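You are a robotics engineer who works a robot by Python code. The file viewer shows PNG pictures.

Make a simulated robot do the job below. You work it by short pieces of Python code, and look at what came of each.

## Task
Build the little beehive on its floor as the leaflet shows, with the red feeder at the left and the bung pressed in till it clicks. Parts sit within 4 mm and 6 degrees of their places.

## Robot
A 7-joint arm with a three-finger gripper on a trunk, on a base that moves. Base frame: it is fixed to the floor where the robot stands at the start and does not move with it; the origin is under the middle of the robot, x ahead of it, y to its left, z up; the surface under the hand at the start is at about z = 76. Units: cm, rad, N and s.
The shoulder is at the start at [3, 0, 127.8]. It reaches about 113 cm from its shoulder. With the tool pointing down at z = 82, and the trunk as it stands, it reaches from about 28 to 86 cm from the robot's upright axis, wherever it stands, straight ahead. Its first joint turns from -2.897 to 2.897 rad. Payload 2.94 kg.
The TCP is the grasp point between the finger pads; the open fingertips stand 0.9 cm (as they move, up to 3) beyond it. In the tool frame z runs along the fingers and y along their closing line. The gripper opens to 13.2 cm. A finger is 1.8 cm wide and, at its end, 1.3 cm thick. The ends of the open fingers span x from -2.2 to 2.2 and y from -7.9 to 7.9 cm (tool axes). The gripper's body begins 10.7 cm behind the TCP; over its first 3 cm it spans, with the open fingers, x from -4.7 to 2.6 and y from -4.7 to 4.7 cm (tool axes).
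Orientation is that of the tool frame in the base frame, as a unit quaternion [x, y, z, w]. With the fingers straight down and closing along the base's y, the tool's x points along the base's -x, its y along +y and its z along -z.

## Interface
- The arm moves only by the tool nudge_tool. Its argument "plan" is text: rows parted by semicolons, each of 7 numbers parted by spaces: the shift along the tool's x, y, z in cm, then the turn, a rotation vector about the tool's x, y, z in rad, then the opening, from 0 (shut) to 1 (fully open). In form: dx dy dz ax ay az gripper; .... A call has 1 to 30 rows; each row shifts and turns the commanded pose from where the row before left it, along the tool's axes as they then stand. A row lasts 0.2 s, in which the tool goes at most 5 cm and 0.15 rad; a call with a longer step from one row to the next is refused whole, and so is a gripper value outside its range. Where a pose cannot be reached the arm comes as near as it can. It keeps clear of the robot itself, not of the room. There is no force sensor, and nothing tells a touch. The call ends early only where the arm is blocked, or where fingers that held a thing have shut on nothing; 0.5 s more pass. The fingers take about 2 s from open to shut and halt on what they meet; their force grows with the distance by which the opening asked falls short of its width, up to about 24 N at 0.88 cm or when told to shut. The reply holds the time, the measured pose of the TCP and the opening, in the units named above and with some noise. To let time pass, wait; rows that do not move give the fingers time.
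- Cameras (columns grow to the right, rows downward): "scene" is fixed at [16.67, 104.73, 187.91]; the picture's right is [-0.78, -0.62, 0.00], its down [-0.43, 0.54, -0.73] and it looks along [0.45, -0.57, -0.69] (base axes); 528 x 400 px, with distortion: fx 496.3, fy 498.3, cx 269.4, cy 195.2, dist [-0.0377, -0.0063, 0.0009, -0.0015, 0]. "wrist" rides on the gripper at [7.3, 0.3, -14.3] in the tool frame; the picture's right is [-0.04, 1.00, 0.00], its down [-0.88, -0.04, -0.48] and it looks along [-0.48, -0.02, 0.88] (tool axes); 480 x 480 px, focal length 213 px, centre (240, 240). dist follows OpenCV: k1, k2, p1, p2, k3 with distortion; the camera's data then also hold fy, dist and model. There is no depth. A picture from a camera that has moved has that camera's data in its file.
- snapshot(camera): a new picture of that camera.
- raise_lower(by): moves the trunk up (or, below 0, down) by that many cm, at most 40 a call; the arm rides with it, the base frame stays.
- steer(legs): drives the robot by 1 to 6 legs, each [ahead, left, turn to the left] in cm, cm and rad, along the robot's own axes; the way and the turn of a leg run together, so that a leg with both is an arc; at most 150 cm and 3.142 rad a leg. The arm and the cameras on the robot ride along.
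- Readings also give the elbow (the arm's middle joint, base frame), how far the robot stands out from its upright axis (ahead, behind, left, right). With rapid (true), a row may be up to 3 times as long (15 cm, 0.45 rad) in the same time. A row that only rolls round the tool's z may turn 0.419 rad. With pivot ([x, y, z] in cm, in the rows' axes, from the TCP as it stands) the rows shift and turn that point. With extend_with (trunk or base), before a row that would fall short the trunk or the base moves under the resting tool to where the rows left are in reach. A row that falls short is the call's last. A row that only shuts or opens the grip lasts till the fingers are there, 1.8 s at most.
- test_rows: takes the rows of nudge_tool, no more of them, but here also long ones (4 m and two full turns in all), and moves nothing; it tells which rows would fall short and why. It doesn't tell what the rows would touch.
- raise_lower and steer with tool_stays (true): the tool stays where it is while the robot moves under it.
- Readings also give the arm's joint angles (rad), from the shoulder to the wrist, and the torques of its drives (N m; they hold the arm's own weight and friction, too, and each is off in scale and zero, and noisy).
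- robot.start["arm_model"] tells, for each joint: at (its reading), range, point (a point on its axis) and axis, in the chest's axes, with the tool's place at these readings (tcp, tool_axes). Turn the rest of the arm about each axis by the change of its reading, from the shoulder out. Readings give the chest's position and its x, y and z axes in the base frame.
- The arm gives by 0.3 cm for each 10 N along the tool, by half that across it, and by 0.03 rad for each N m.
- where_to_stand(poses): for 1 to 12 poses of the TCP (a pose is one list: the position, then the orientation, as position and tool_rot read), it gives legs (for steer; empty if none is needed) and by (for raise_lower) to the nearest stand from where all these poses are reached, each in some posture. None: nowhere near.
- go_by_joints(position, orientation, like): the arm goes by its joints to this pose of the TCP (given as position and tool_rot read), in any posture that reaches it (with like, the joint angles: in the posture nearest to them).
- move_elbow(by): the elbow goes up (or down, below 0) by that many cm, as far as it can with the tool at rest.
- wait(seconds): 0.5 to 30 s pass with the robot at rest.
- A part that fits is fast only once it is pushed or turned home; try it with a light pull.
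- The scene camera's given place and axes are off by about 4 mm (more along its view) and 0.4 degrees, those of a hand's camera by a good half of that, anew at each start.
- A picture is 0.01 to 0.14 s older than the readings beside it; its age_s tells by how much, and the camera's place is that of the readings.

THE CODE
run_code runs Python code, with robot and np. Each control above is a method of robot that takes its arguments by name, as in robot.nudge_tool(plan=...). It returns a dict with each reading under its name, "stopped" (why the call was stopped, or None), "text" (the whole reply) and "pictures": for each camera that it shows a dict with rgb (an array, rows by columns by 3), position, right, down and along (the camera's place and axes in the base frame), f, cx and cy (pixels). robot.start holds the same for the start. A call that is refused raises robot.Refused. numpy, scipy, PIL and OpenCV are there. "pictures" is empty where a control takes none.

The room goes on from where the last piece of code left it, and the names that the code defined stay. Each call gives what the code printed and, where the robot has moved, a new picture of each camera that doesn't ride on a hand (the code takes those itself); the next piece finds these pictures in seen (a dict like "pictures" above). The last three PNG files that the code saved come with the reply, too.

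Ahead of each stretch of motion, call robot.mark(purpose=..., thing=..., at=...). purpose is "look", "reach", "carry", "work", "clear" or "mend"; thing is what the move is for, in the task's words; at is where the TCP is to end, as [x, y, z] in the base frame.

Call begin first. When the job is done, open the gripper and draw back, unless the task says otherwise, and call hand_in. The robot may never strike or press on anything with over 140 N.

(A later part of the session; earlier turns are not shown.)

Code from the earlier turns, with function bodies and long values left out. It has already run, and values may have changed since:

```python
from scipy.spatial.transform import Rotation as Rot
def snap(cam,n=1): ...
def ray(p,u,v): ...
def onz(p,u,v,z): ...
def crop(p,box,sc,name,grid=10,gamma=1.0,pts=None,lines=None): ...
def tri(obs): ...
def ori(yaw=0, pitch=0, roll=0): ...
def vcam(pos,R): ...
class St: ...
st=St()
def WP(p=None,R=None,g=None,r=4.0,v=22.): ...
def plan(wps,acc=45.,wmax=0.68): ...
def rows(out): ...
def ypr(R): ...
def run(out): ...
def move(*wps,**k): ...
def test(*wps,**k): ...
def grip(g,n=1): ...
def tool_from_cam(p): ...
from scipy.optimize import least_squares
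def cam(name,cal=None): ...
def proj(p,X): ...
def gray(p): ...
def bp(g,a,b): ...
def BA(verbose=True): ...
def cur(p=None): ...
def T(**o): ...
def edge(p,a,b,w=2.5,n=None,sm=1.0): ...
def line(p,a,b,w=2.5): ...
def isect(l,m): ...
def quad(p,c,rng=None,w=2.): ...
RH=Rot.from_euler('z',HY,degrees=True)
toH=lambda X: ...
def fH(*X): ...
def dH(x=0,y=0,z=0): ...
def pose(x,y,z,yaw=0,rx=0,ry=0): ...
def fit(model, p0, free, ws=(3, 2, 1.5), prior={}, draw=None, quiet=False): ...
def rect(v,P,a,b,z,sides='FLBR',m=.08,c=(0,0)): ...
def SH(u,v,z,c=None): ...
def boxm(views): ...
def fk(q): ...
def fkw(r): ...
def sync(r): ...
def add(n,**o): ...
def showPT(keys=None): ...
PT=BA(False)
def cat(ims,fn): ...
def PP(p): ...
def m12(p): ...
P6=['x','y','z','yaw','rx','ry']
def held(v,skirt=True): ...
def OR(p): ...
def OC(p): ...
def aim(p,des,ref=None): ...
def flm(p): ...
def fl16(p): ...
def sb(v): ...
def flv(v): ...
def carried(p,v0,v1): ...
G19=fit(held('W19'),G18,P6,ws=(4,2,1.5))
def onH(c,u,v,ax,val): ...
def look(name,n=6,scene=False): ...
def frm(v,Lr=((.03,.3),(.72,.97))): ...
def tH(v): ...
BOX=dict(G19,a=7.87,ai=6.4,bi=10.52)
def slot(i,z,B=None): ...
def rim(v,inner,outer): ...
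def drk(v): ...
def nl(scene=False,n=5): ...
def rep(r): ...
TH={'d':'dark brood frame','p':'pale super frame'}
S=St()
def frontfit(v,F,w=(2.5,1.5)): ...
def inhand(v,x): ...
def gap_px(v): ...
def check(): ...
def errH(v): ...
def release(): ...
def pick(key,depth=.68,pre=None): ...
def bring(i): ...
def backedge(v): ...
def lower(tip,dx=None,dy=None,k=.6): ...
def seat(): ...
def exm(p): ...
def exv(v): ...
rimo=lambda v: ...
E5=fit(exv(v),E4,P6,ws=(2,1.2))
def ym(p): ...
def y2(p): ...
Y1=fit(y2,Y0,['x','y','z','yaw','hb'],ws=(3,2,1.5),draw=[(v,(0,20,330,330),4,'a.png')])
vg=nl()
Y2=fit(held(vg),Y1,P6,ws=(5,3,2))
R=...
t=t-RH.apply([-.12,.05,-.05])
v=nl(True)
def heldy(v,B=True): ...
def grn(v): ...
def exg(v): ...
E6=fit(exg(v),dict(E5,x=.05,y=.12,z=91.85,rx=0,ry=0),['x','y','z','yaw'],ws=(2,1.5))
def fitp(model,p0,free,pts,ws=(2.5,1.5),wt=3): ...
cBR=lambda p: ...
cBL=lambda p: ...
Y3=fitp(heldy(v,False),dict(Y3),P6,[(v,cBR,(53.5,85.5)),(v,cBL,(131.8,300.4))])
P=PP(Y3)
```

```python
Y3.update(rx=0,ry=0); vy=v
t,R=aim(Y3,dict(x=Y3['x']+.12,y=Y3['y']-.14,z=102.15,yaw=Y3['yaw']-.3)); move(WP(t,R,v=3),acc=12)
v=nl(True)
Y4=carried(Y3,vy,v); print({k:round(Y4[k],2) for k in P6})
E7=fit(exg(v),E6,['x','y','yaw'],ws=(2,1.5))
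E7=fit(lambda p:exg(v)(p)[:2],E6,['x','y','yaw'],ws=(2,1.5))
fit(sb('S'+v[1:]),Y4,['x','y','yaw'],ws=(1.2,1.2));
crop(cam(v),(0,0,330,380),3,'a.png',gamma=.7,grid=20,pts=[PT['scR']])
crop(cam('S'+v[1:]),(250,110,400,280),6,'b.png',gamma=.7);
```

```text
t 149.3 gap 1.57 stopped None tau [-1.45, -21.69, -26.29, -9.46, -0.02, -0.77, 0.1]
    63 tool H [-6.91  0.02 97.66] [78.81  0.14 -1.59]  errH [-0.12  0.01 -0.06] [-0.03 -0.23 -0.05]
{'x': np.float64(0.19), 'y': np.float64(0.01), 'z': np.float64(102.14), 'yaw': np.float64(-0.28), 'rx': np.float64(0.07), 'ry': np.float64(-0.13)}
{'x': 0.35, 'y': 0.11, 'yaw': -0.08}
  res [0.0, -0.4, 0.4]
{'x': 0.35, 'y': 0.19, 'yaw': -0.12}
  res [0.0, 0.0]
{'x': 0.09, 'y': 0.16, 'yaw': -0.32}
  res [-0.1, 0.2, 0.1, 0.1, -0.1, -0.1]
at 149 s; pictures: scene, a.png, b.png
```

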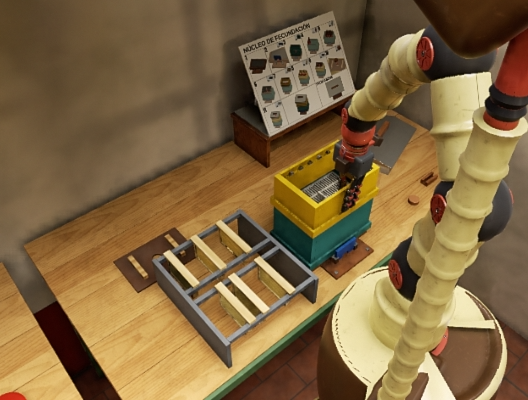

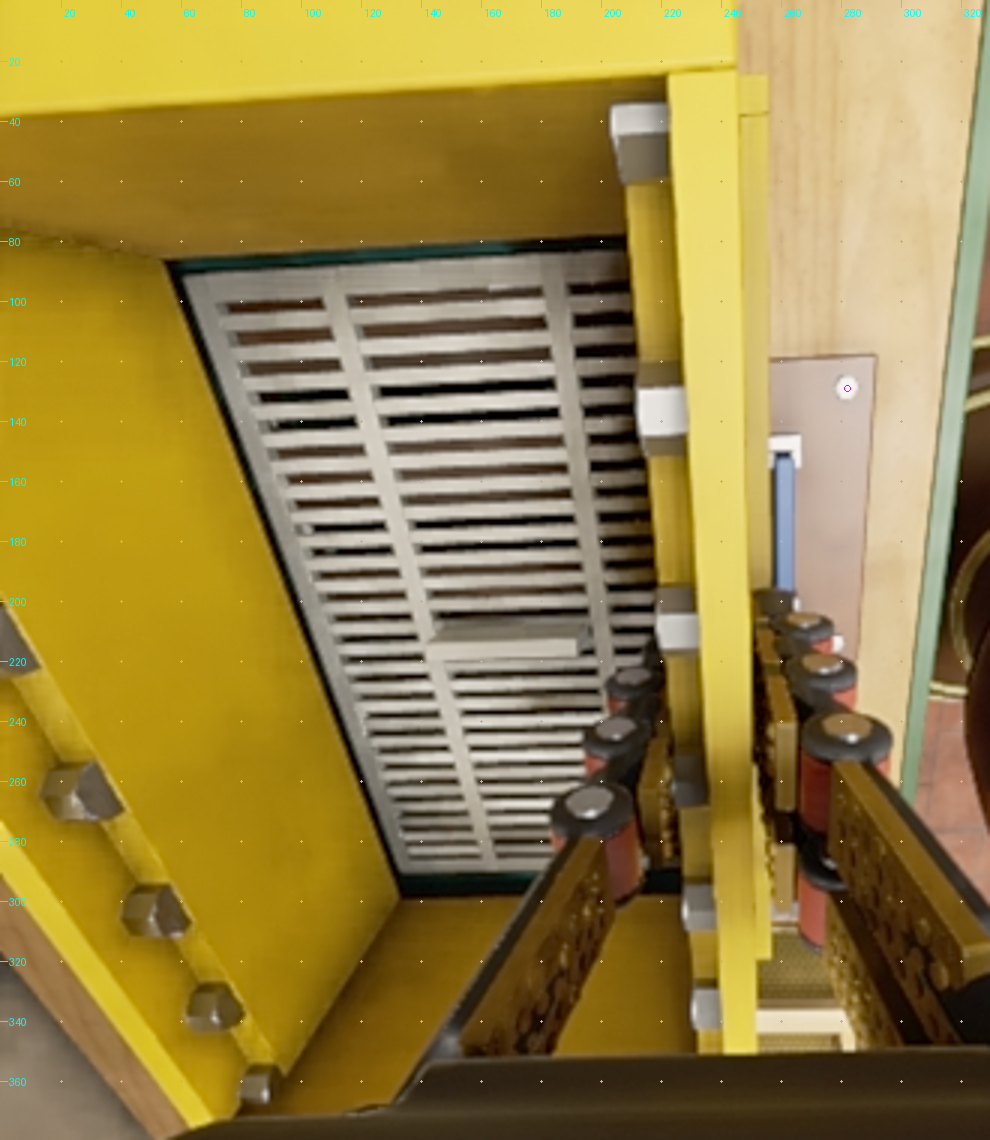

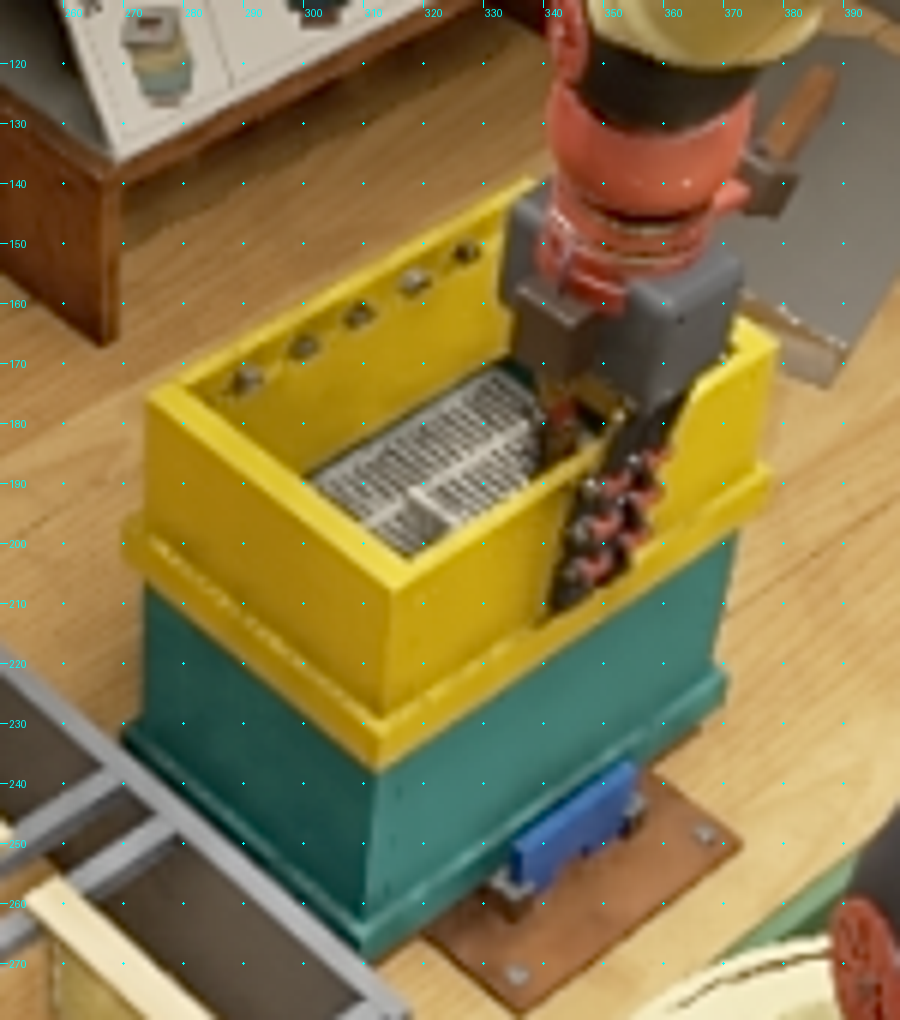

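```python
move(WP(dH(-.03,.02,-1.25),Rot.from_euler('z',.08,degrees=True)*st.R,v=2),acc=10)
v=nl(True)
Y5=fit(heldy(v),carried(Y3,vy,v),P6,ws=(3,2,1.5))
crop(cam(v),(0,0,330,380),3,'a.png',gamma=.7,grid=20,pts=[PT['scR']])
crop(cam('S'+v[1:]),(250,110,400,280),6,'b.png',gamma=.7);
```

```text
t 150.3 gap 1.57 stopped None tau [-2.06, -21.58, -26.93, -10.49, 0.63, -1.12, -0.06]
    64 tool H [-6.87  0.1  96.35] [78.89  0.03 -1.36]  errH [-0.05  0.07 -0.13] [-0.14  0.01 -0.04]
{'x': 0.24, 'y': 0.06, 'z': 100.7, 'yaw': 0.13, 'rx': 0.41, 'ry': -0.71}
  res [0.0, -0.0, 0.0, -0.1, 1.2, 0.1]
at 150 s; pictures: scene, a.png, b.png
```

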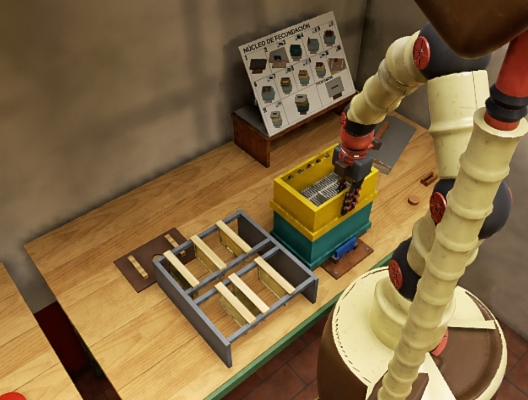

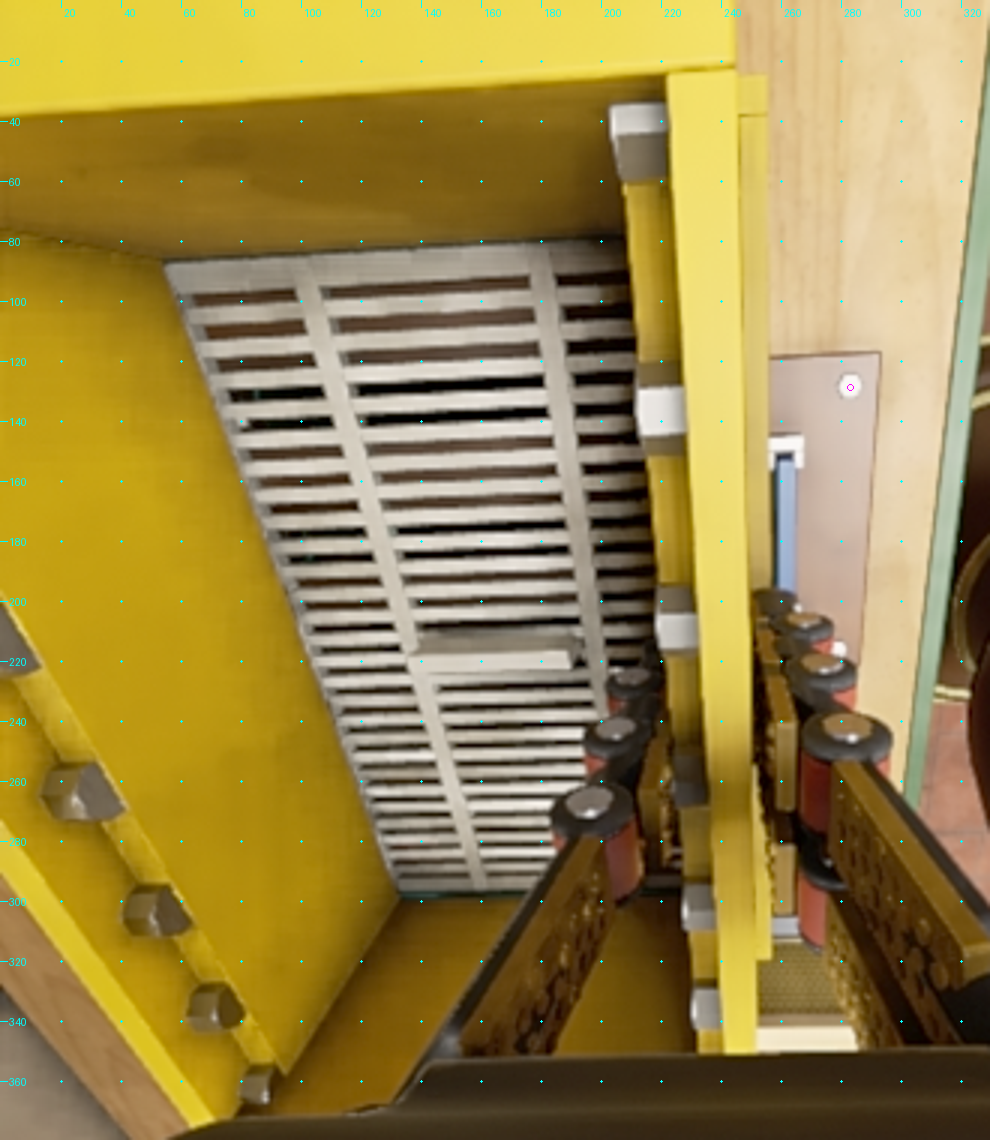

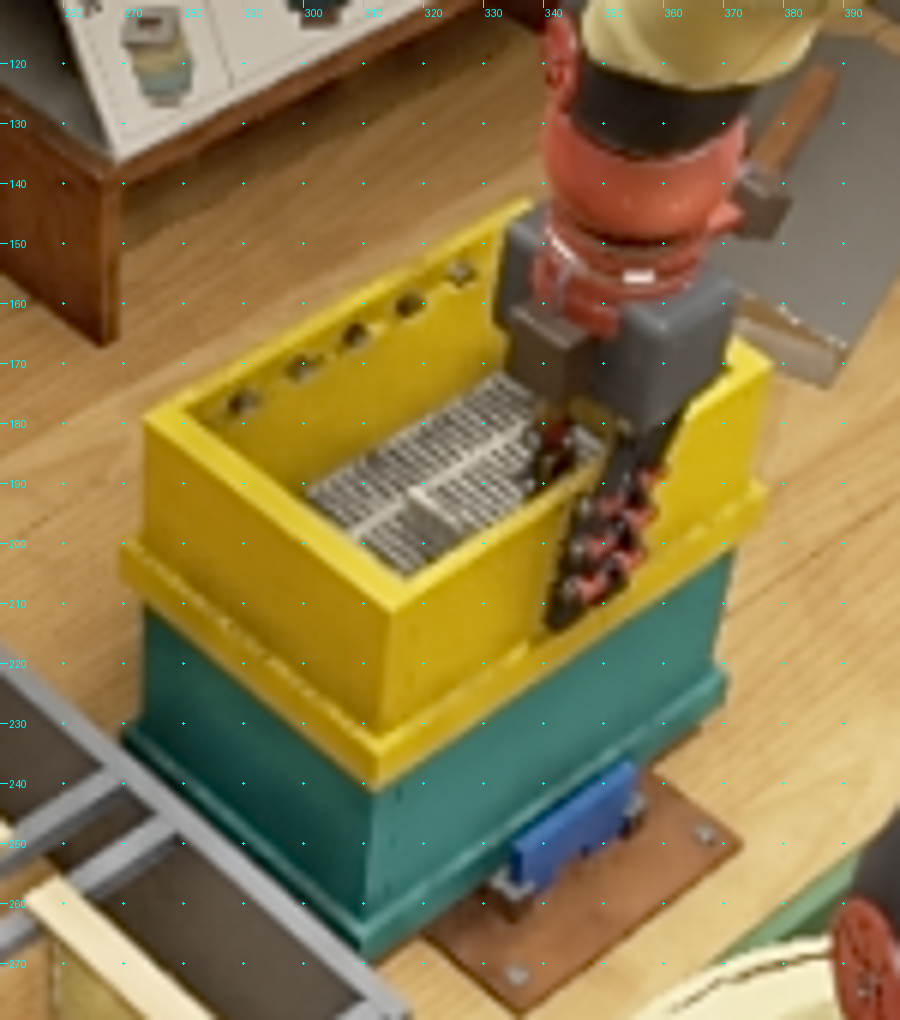

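```python
move(WP(dH(0,0,-.12),v=2))
robot.mark(purpose='clear',thing='yellow super box',at=list(dH(0,0,11)))
grip(.3); v=nl(True)
Y6=fit(heldy(v),carried(Y3,vy,v),P6,ws=(3,2,1.5))
Y6=fit(heldy(v),dict(Y6,rx=0,ry=0),P6[:4],ws=(3,2,1.5))
fit(sb('S'+v[1:]),Y6,['x','y','yaw'],ws=(1.2,1.2));
crop(cam(v),(0,0,330,380),3,'a.png',gamma=.7,grid=20,pts=[PT['scR']]);
```

```text
t 150.6 gap 1.57 stopped None tau [-1.1, -19.89, -24.52, -10.89, 0.04, -1.84, 0.13]
t 151.7 gap 4.02 stopped None tau [-1.35, -19.17, -23.46, -9.01, -0.01, -0.34, 0.07]
    65 tool H [-6.87  0.12 96.17] [78.93  0.49 -1.57]  errH [-0.05  0.1  -0.19] [ 0.32 -0.21 -0.  ]
{'x': 0.21, 'y': 0.09, 'z': 100.68, 'yaw': 0.15, 'rx': 0.42, 'ry': -0.59}
  res [-0.0, 0.0, 0.1, -0.1, 1.0, 0.2]
{'x': 0.2, 'y': 0.16, 'z': 100.8, 'yaw': 0.1}
  res [-0.1, 0.1, 0.2, -0.5, 1.0, 0.4]
{'x': 0.19, 'y': 0.18, 'yaw': -0.19}
  res [-0.1, 0.2, 0.2, 0.1, -0.2, -0.1]
at 152 s; pictures: scene, a.png
```

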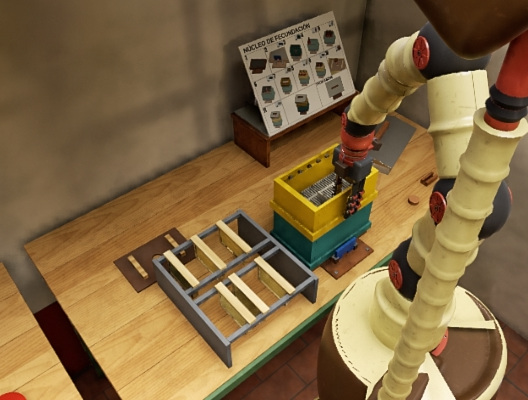

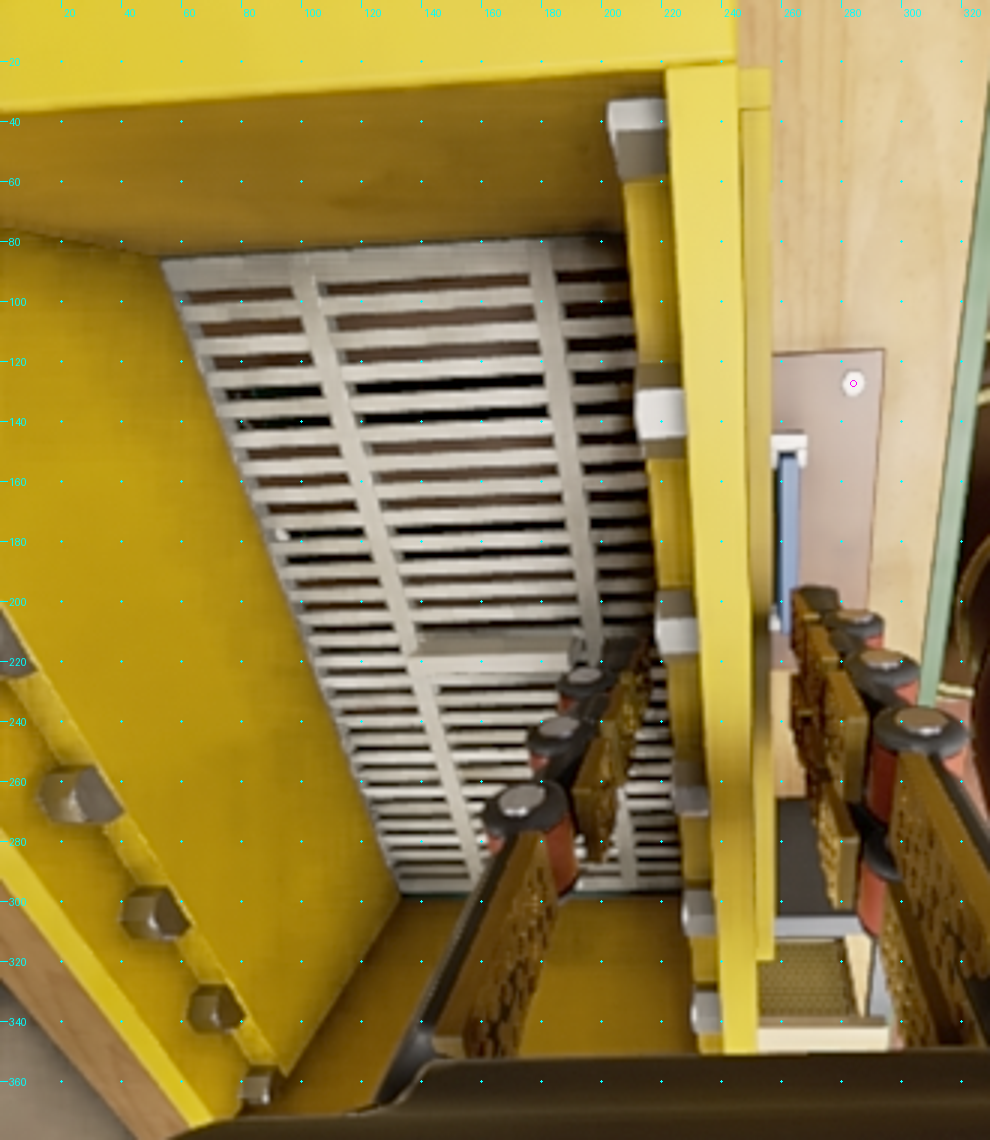

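```python
GBOX=dict(BOX); BOX.update(x=.18,y=.16,z=100.78,yaw=.05,rx=0,ry=0); EB=np.array([-.07,.1,-.08])
def bring(i):
    S.i=i; h=6.6
    t,R=aim(S.F,slot(i,BOX['z']+1.45),cam(S.vg)['tool']); t=t-RH.apply(EB); R=ori(-10.92+BOX['yaw'])
    robot.mark(purpose='carry',thing=TH[S.kind],at=[t[0],t[1],t[2]-(.7 if i in(0,5) else 1.3)])
    zc=BOX['z']+h+2.3+4.2
    move(WP(np.r_[st.p[:2],zc],r=8 if S.key[1]<2 else 12,v=20),WP(np.r_[t[:2],zc],R,r=3.2,v=20),WP(t+[0,0,1],v=12,r=0),WP(t,v=3),acc=32)
    check()
pick(('f',1),depth=.6,pre=[WP(np.r_[st.p[:2],108.5],r=3.2,v=15)]); bring(0)
```

```text
t 157.7 gap 3.0 stopped None tau [-1.16, -18.71, -21.84, -6.65, 0.04, -0.4, 0.12]
    66 tool H [-7.77 25.96 91.24] [-11.19   0.31   0.04]  errH [ 0.06  0.26 -0.06] [ 0.04 -0.31 -0.19]
frame [-7.96 25.74  0.17]
t 158.5 gap 3.0 stopped None tau [-2.01, -20.02, -22.82, -6.23, -0.02, -0.36, 0.03]
t 159.4 gap 1.99 stopped None tau [-1.56, -18.84, -22.54, -6.37, 0.0, -0.24, 0.13]
    67 tool H [-7.85 26.02 89.99] [-11.24   0.24   0.  ]  errH [ 0.09  0.44 -0.09] [ 0.   -0.24 -0.24]
in hand [-0.11  0.   -2.33]
t 163.8 gap 1.99 stopped None tau [-1.46, -22.19, -24.21, -10.06, -0.11, -0.29, 0.13]
    68 tool H [  0.27   9.02 104.54] [-11.27   0.19  -0.01]  errH [-0.08  0.16 -0.1 ] [-0.01 -0.19 -0.4 ]
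NEED dx,dy; top over rim; dyaw [ 0.08 -0.02  1.43  0.05] tip over rim 0.81 gap px [129.7    0.79] box [  0.2    0.2  100.78  -0.22]
at 164 s; pictures: scene, a.png
```

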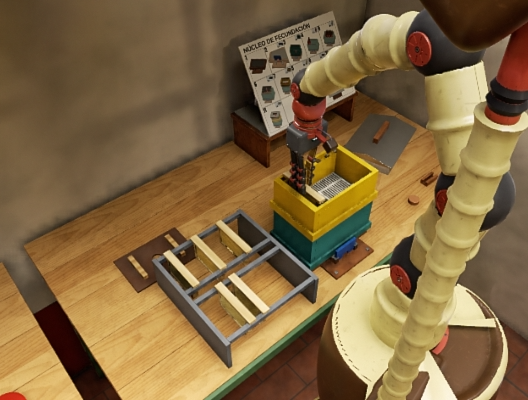

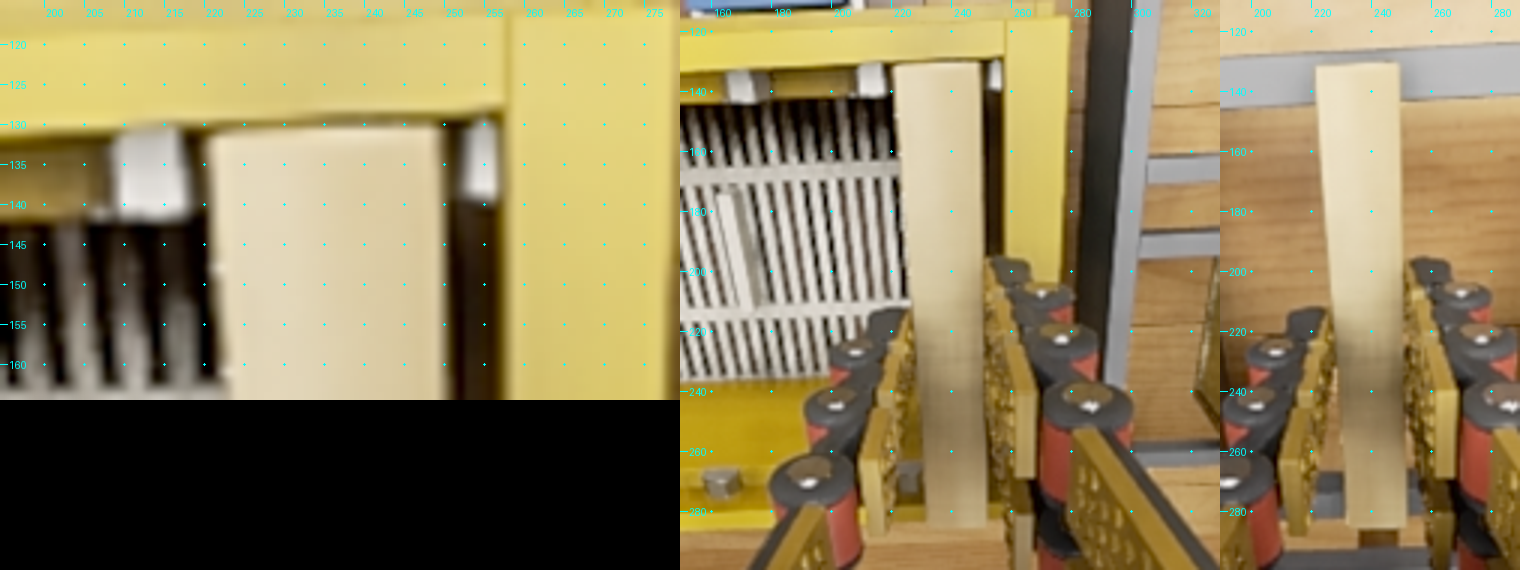

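```python
lower(.08,dx=.07,dy=0); be=backedge(S.v); print(be)
if abs(S.d[0]-.02)<.085 and abs(S.d[1])<.2 and S.tip<.22: release()
```

```text
true err [-0.1   0.12] corr [ 0.06 -0.01]
t 164.6 gap 1.99 stopped None tau [-1.91, -21.66, -25.25, -9.66, -0.01, -0.4, 0.11]
    69 tool H [  0.28   9.12 103.82] [-11.14   0.14   0.04]  errH [-0.15  0.26 -0.1 ] [ 0.04 -0.14 -0.27]
NEED dx,dy; top over rim; dyaw [ 0.05 -0.15  0.71  0.13] tip over rim 0.09 gap px [129.7    0.84] box [  0.21   0.17 100.78  -0.01]
0.026215680612438064
t 165.6 gap 2.83 stopped None tau [-1.68, -20.39, -24.59, -9.81, 0.03, -0.2, 0.05]
    70 tool H [  0.23   9.21 103.84] [-10.74  -0.01  -0.01]  errH [-0.2   0.35 -0.07] [-0.01  0.01  0.13]
at 166 s; pictures: scene, a.png, r.png
```

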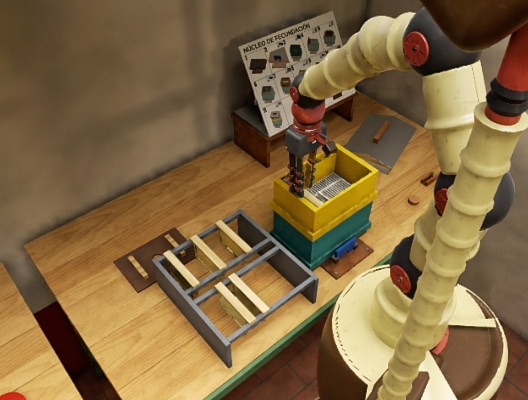

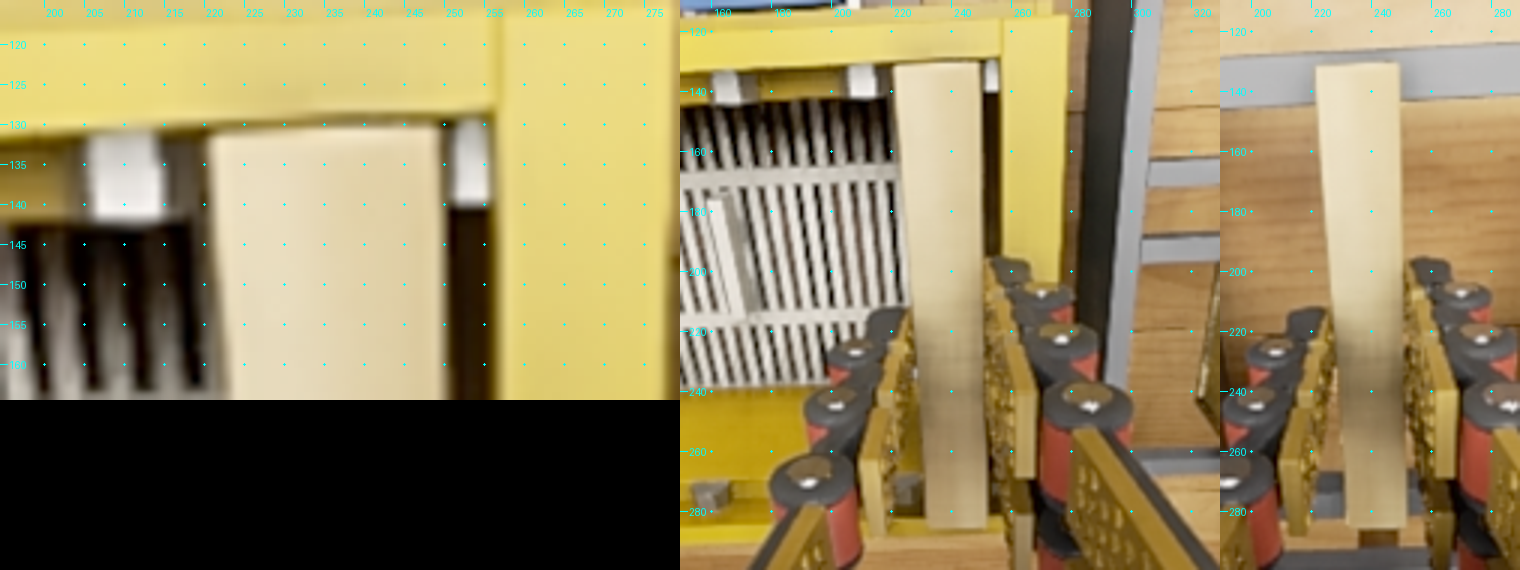

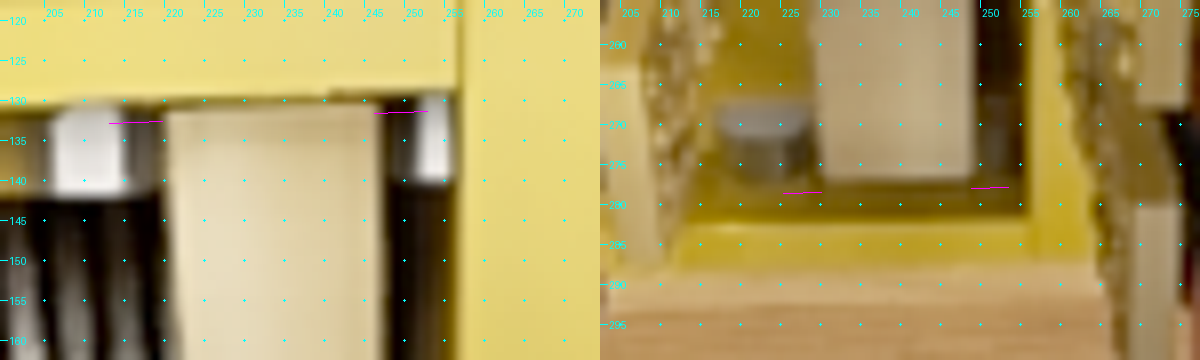

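```python
EB=np.array([-.08,.19,-.08]); BOX.update(yaw=0.)
pick(('b',1)); bring(1)
assert abs(S.d[:2]).max()<.4 and abs(S.d[3])<.6
seat(); pick(('f',3)); bring(2)
```

```text
t 169.9 gap 2.83 stopped None tau [-1.34, -32.11, -27.1, -8.44, -0.05, -0.24, 0.16]
    71 tool H [ 9.13 25.63 91.33] [-11.24   0.03  -0.02]  errH [0.04 0.05 0.03] [-0.02 -0.03 -0.24]
frame [ 8.95 25.86  0.05]
t 171.0 gap 2.83 stopped None tau [-1.51, -32.52, -26.52, -7.98, 0.02, -0.33, 0.11]
t 172.0 gap 2.0 stopped None tau [-0.98, -31.03, -27.2, -8.26, -0.11, -0.2, 0.01]
    72 tool H [ 8.88 25.83 89.93] [-11.22  -0.1   -0.08]  errH [-0.1   0.11 -0.04] [-0.08  0.11 -0.22]
in hand [ 0.07  0.   -2.27]
t 176.6 gap 2.0 stopped None tau [-1.86, -21.67, -25.1, -9.69, -0.15, -0.4, 0.08]
    73 tool H [  0.19   5.33 104.3 ] [-11.27  -0.07  -0.03]  errH [-0.01  0.08 -0.28] [-0.03  0.07 -0.35]
NEED dx,dy; top over rim; dyaw [-0.06  0.19  1.25  0.26] tip over rim 0.57 gap px [132.    2.3] box [  0.19   0.25 100.78  -0.01]
true err [-0.02 -0.01] corr [-0.02  0.08]
t 177.5 gap 2.0 stopped None tau [-1.44, -22.6, -24.76, -9.44, 0.05, -0.27, 0.02]
    74 tool H [  0.03   5.42 103.4 ] [-10.66   0.22   0.27]  errH [-0.14  0.09 -0.14] [ 0.27 -0.22 -0.  ]
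NEED dx,dy; top over rim; dyaw [ 0.03  0.03  0.35 -0.25] tip over rim -0.33 gap px [132.9    1.03] box [  0.14   0.18 100.78   0.09]
back edge px -0.15398922662711811
t 178.4 gap 2.83 stopped None tau [-2.0, -21.61, -24.71, -10.27, -0.07, -0.3, 0.09]
    75 tool H [  0.14   5.42 103.47] [-10.7    0.19   0.25]  errH [-0.03  0.09 -0.07] [ 0.25 -0.19 -0.04]
t 183.0 gap 2.83 stopped None tau [-1.23, -20.91, -23.24, -6.76, 0.05, -0.2, 0.0]
    76 tool H [-7.88 34.22 91.33] [-11.22   0.15   0.06]  errH [0.01 0.25 0.03] [ 0.06 -0.15 -0.22]
frame [-7.99 34.22 -0.13]
t 183.8 gap 2.83 stopped None tau [-1.71, -22.32, -23.19, -5.87, -0.16, -0.32, 0.09]
t 184.8 gap 2.01 stopped None tau [-1.52, -21.37, -23.13, -6.57, 0.06, -0.27, 0.11]
    77 tool H [-7.92 34.3  89.84] [-11.21   0.07  -0.03]  errH [ 0.03  0.29 -0.13] [-0.03 -0.07 -0.21]
in hand [-0.05  0.   -2.18]
t 190.0 gap 2.01 stopped None tau [-1.77, -22.44, -24.89, -9.67, 0.05, -0.36, 0.0]
    78 tool H [  0.15   2.04 104.33] [-11.18   0.03   0.01]  errH [-0.17  0.31 -0.16] [ 0.01 -0.03 -0.26]
NEED dx,dy; top over rim; dyaw [ 0.05 -0.03  1.38  0.22] tip over rim 0.60 gap px [130.8    0.97] box [  0.15   0.25 100.78   0.03]
at 190 s; pictures: scene, r.png, a.png
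```

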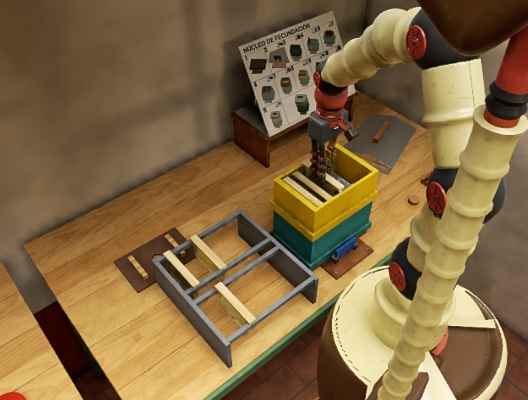

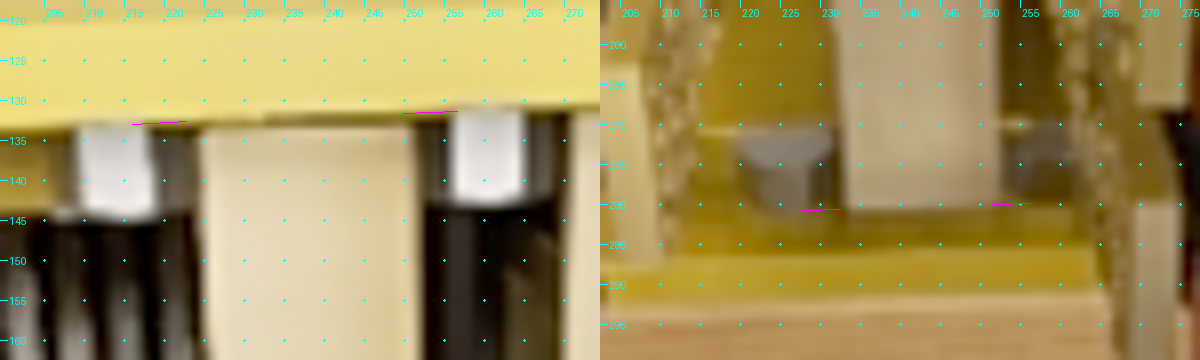

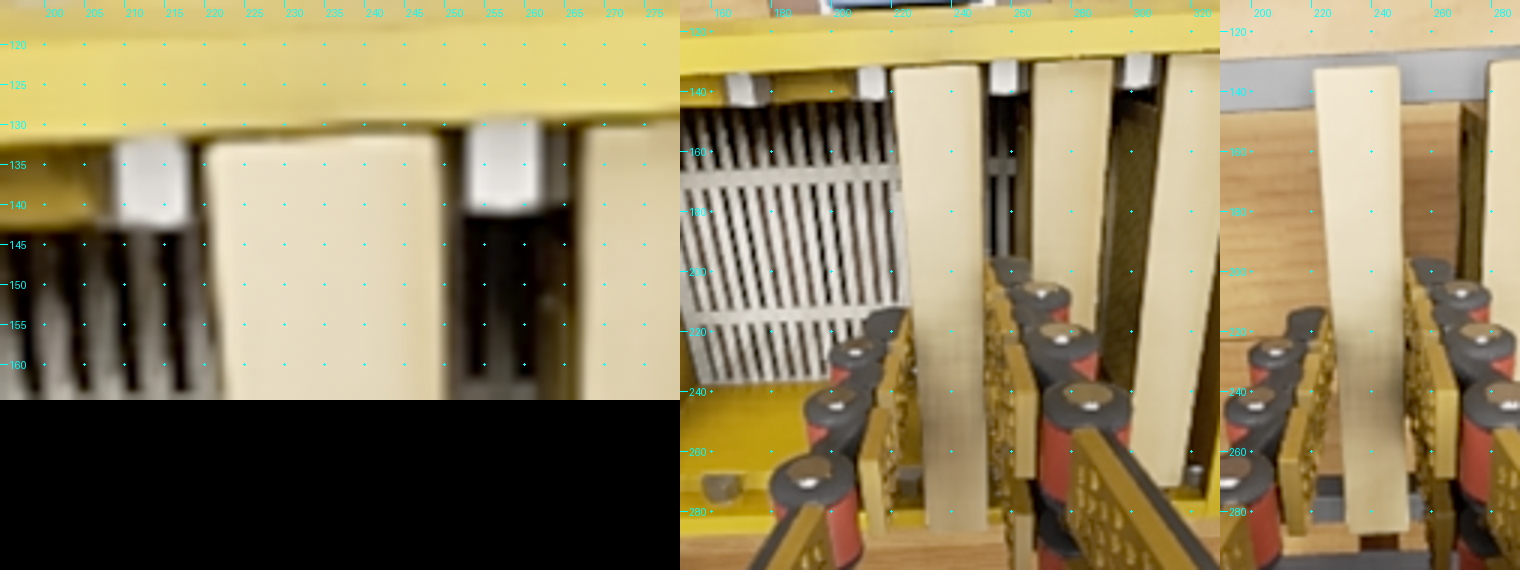

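```python
def seat():
    if abs(S.d[3])<.5: S.d[3]=0
    lower(-.5); be=backedge(S.v); print('back edge px',be)
    assert abs(S.d[0])<.16 and abs(S.d[1])<.25 and abs(be)<1.6 and S.tip<-.28
    release()
seat(); pick(('b',3)); bring(3)
```

```text
true err [-0.13  0.22] corr [ 0.02 -0.01]
t 190.9 gap 2.01 stopped None tau [-1.37, -23.8, -24.81, -9.7, -0.08, -0.27, 0.03]
    79 tool H [  0.14   1.92 103.4 ] [-11.23   0.02   0.11]  errH [-0.19  0.2   0.02] [ 0.11 -0.02 -0.31]
NEED dx,dy; top over rim; dyaw [0.07 0.03 0.44 0.27] tip over rim -0.33 gap px [131.2    0.69] box [  0.16   0.19 100.78   0.04]
back edge px -0.021946069997966333
t 191.8 gap 2.84 stopped None tau [-1.45, -22.46, -24.4, -9.69, -0.04, -0.23, 0.13]
    80 tool H [  0.2    2.   103.39] [-11.18  -0.01   0.06]  errH [-0.14  0.29  0.  ] [ 0.06  0.01 -0.26]
t 196.7 gap 2.84 stopped None tau [-0.76, -32.7, -27.91, -8.56, 0.03, -0.18, 0.09]
    81 tool H [ 9.24 34.12 91.36] [-11.23   0.04  -0.04]  errH [0.19 0.15 0.06] [-0.04 -0.04 -0.23]
frame [ 9.09 34.11 -0.09]
t 197.7 gap 2.84 stopped None tau [-1.4, -33.99, -27.55, -7.93, 0.07, -0.37, 0.02]
t 198.7 gap 1.98 stopped None tau [-1.69, -33.67, -27.37, -8.04, -0.16, -0.25, 0.05]
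    82 tool H [ 9.06 34.21 90.03] [-11.27  -0.11  -0.05]  errH [-0.    0.27  0.07] [-0.05  0.11 -0.27]
in hand [-0.11  0.   -2.37]
t 204.1 gap 1.98 stopped None tau [-1.16, -24.13, -25.4, -9.91, 0.04, -0.17, 0.11]
    83 tool H [  0.16  -1.57 104.66] [-11.15   0.12  -0.06]  errH [-0.21  0.22 -0.02] [-0.06 -0.12 -0.23]
NEED dx,dy; top over rim; dyaw [0.07 0.05 1.51 0.27] tip over rim 0.93 gap px [130.1    0.88] box [  0.13   0.24 100.78   0.12]
at 204 s; pictures: scene, r.png, a.png
```

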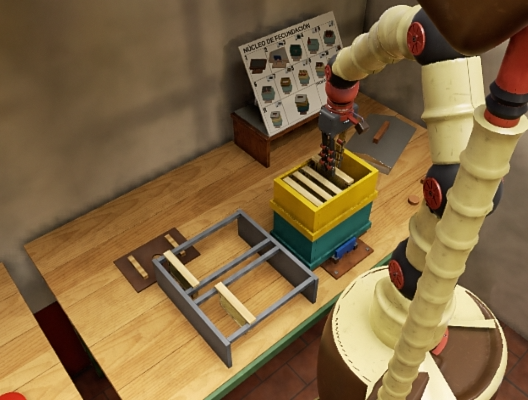

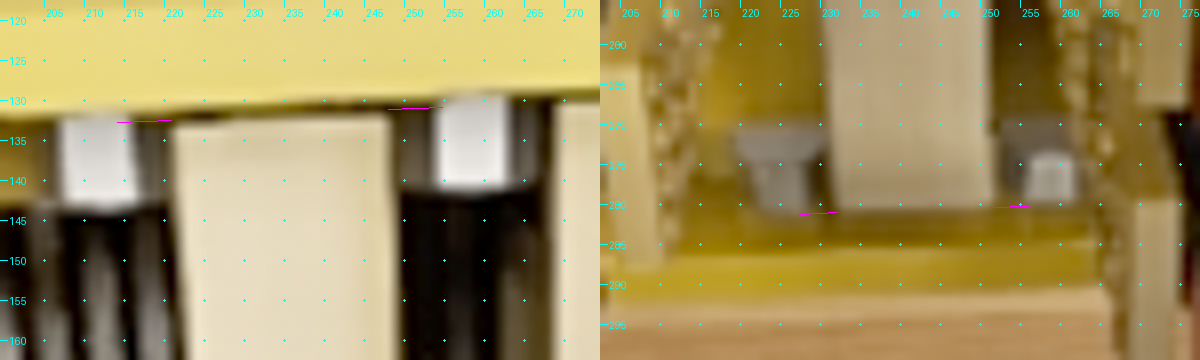

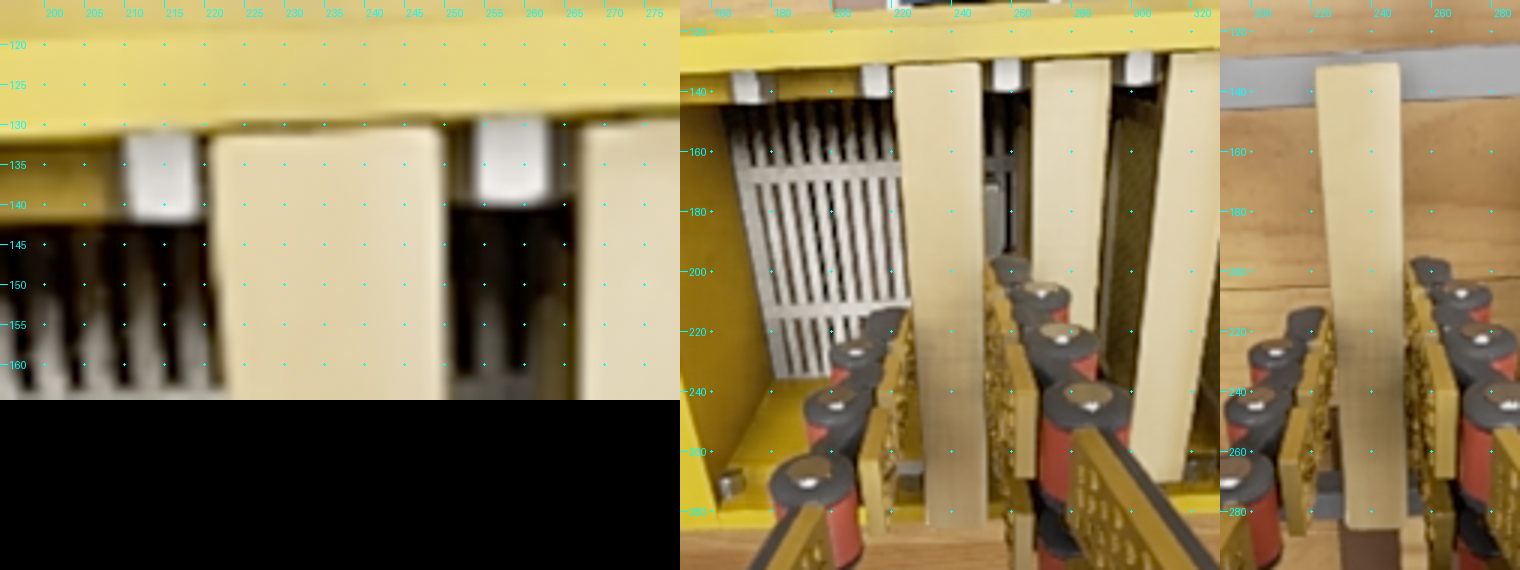

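```python
EB=np.array([-.12,.19,-.03])
seat(); pick(('f',4)); bring(4)
```

```text
true err [-0.15  0.14] corr [0.05 0.02]
t 205.2 gap 1.98 stopped None tau [-1.42, -24.93, -25.33, -9.58, 0.02, -0.33, 0.05]
    84 tool H [  0.31  -1.71 103.36] [-11.15   0.1   -0.01]  errH [-0.11  0.06  0.11] [-0.01 -0.1  -0.23]
NEED dx,dy; top over rim; dyaw [-0.02  0.16  0.21  0.25] tip over rim -0.37 gap px [129.9    1.69] box [  0.19   0.21 100.78   0.1 ]
back edge px 0.2570670087938538
t 206.2 gap 2.85 stopped None tau [-0.92, -24.79, -25.14, -9.69, -0.02, -0.24, 0.08]
    85 tool H [  0.33  -1.72 103.37] [-10.79   0.07   0.01]  errH [-0.09  0.05  0.12] [ 0.01 -0.07  0.13]
t 210.9 gap 2.85 stopped None tau [-1.96, -23.02, -23.47, -7.13, -0.07, -0.31, 0.11]
    86 tool H [-7.89 38.69 91.33] [-11.28   0.09  -0.11]  errH [-0.03  0.53  0.03] [-0.11 -0.09 -0.28]
frame [-8.01 38.46  0.01]
t 212.6 gap 2.85 stopped None tau [-1.96, -23.16, -23.98, -6.86, -0.13, -0.1, 0.05]
t 213.5 gap 1.96 stopped None tau [-1.58, -23.5, -23.16, -6.66, -0.12, -0.27, 0.14]
    87 tool H [-8.   38.35 89.82] [-11.21   0.07  -0.15]  errH [-0.08  0.21 -0.12] [-0.15 -0.07 -0.21]
in hand [-0.04  0.   -2.16]
t 219.3 gap 1.96 stopped None tau [-0.93, -24.83, -26.2, -10.02, -0.02, -0.32, 0.01]
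    88 tool H [  0.24  -5.08 104.43] [-11.18   0.    -0.03]  errH [-0.1   0.23  0.01] [-0.03 -0.   -0.26]
NEED dx,dy; top over rim; dyaw [-0.09  0.03  1.49  0.25] tip over rim 0.70 gap px [130.1    2.81] box [  0.1    0.23 100.78   0.07]
at 219 s; pictures: scene, r.png, a.png
```

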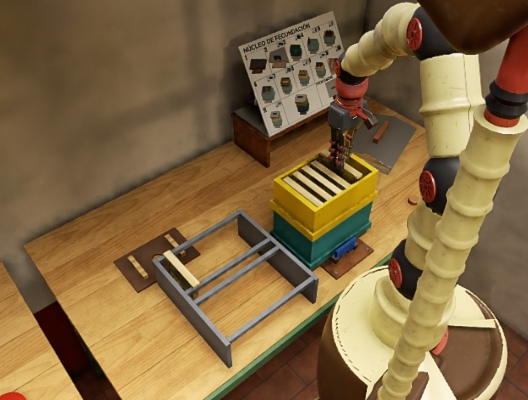

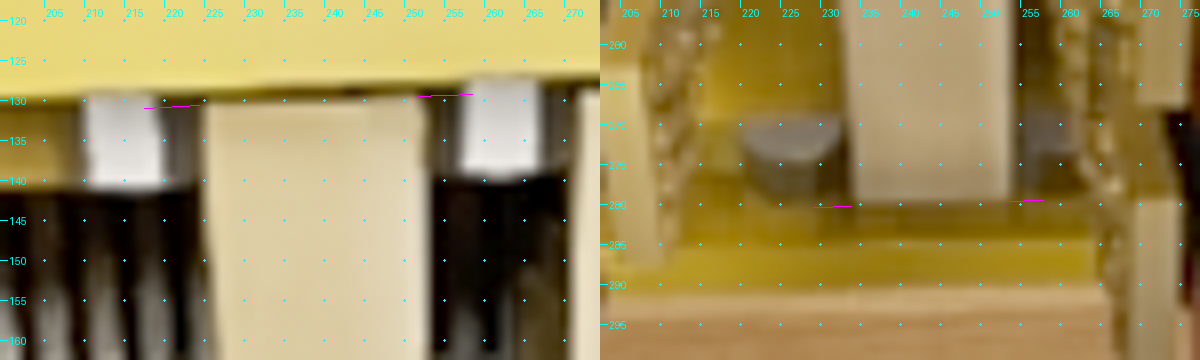

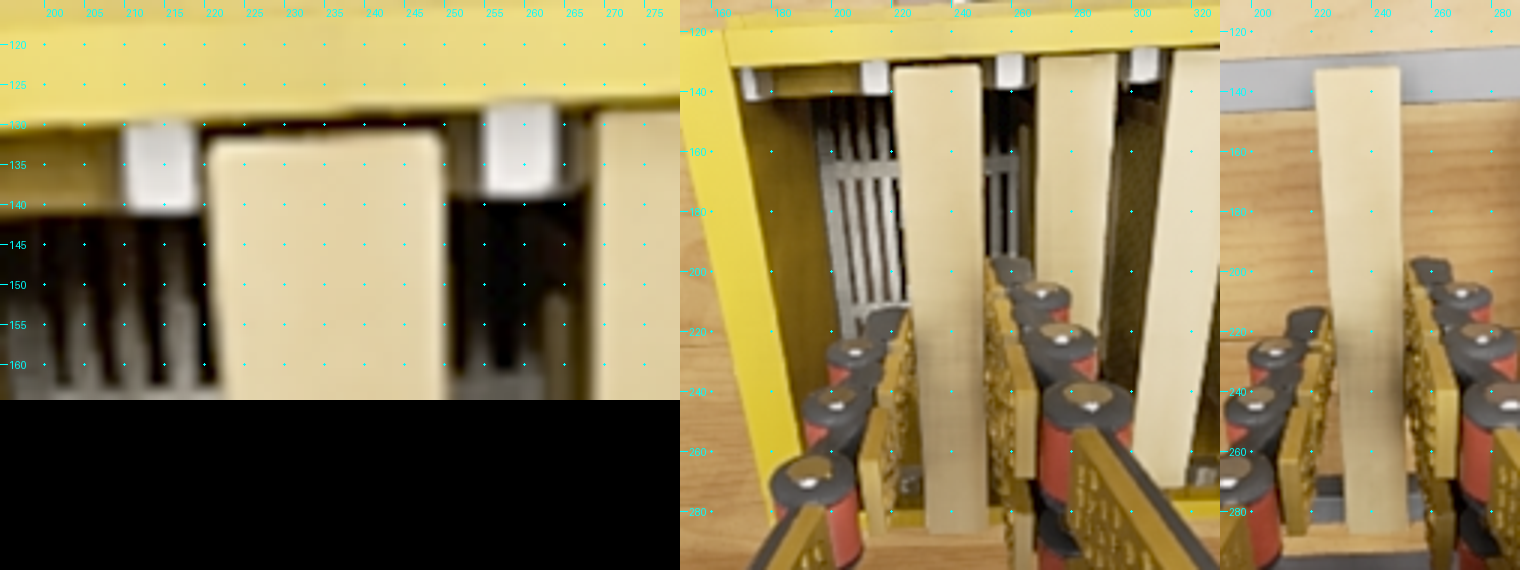

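```python
BOX.update(x=.16,y=.21,yaw=.05)
seat(); pick(('b',5),depth=.6); bring(5)
```

```text
true err [-0.04  0.21] corr [-0.04  0.04]
t 220.2 gap 1.96 stopped None tau [-1.78, -26.54, -25.64, -9.79, -0.04, -0.26, 0.01]
    89 tool H [  0.09  -5.08 103.19] [-11.27  -0.04  -0.  ]  errH [-0.21  0.2  -0.03] [-0.    0.04 -0.35]
NEED dx,dy; top over rim; dyaw [ 0.08 -0.    0.25  0.31] tip over rim -0.54 gap px [131.7    0.63] box [  0.12   0.2  100.78   0.04]
back edge px -0.22128354400996386
t 220.9 gap 2.81 stopped None tau [-1.27, -25.38, -25.69, -10.51, -0.02, -0.18, 0.03]
    90 tool H [  0.14  -4.92 103.27] [-10.76  -0.03   0.01]  errH [-0.15  0.35  0.05] [0.01 0.03 0.16]
t 226.3 gap 2.82 stopped None tau [-1.68, -36.42, -28.03, -8.56, -0.05, -0.37, 0.04]
    91 tool H [ 9.05 42.64 91.33] [-10.84   0.1    0.01]  errH [-0.03  0.29  0.03] [ 0.01 -0.1   0.16]
frame [ 8.89 42.55 -0.12]
t 227.1 gap 2.82 stopped None tau [-1.65, -36.23, -28.09, -8.89, -0.07, -0.35, 0.08]
t 228.3 gap 1.99 stopped None tau [-1.27, -35.64, -28.11, -9.12, -0.01, -0.29, 0.01]
    92 tool H [ 9.04 42.55 89.93] [-11.22   0.15  -0.07]  errH [ 0.07  0.22 -0.09] [-0.07 -0.15 -0.22]
in hand [-0.01  0.   -2.27]
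t 234.4 gap 1.99 stopped None tau [-1.35, -26.36, -26.27, -10.11, 0.08, -0.12, 0.05]
    93 tool H [  0.13  -8.51 104.46] [-10.87   0.13  -0.03]  errH [-0.16  0.27 -0.07] [-0.03 -0.13  0.  ]
NEED dx,dy; top over rim; dyaw [ 0.01  0.01  1.41 -0.15] tip over rim 0.73 gap px [131.2    1.67] box [  0.14   0.31 100.78  -0.02]
at 234 s; pictures: scene, r.png, a.png
```

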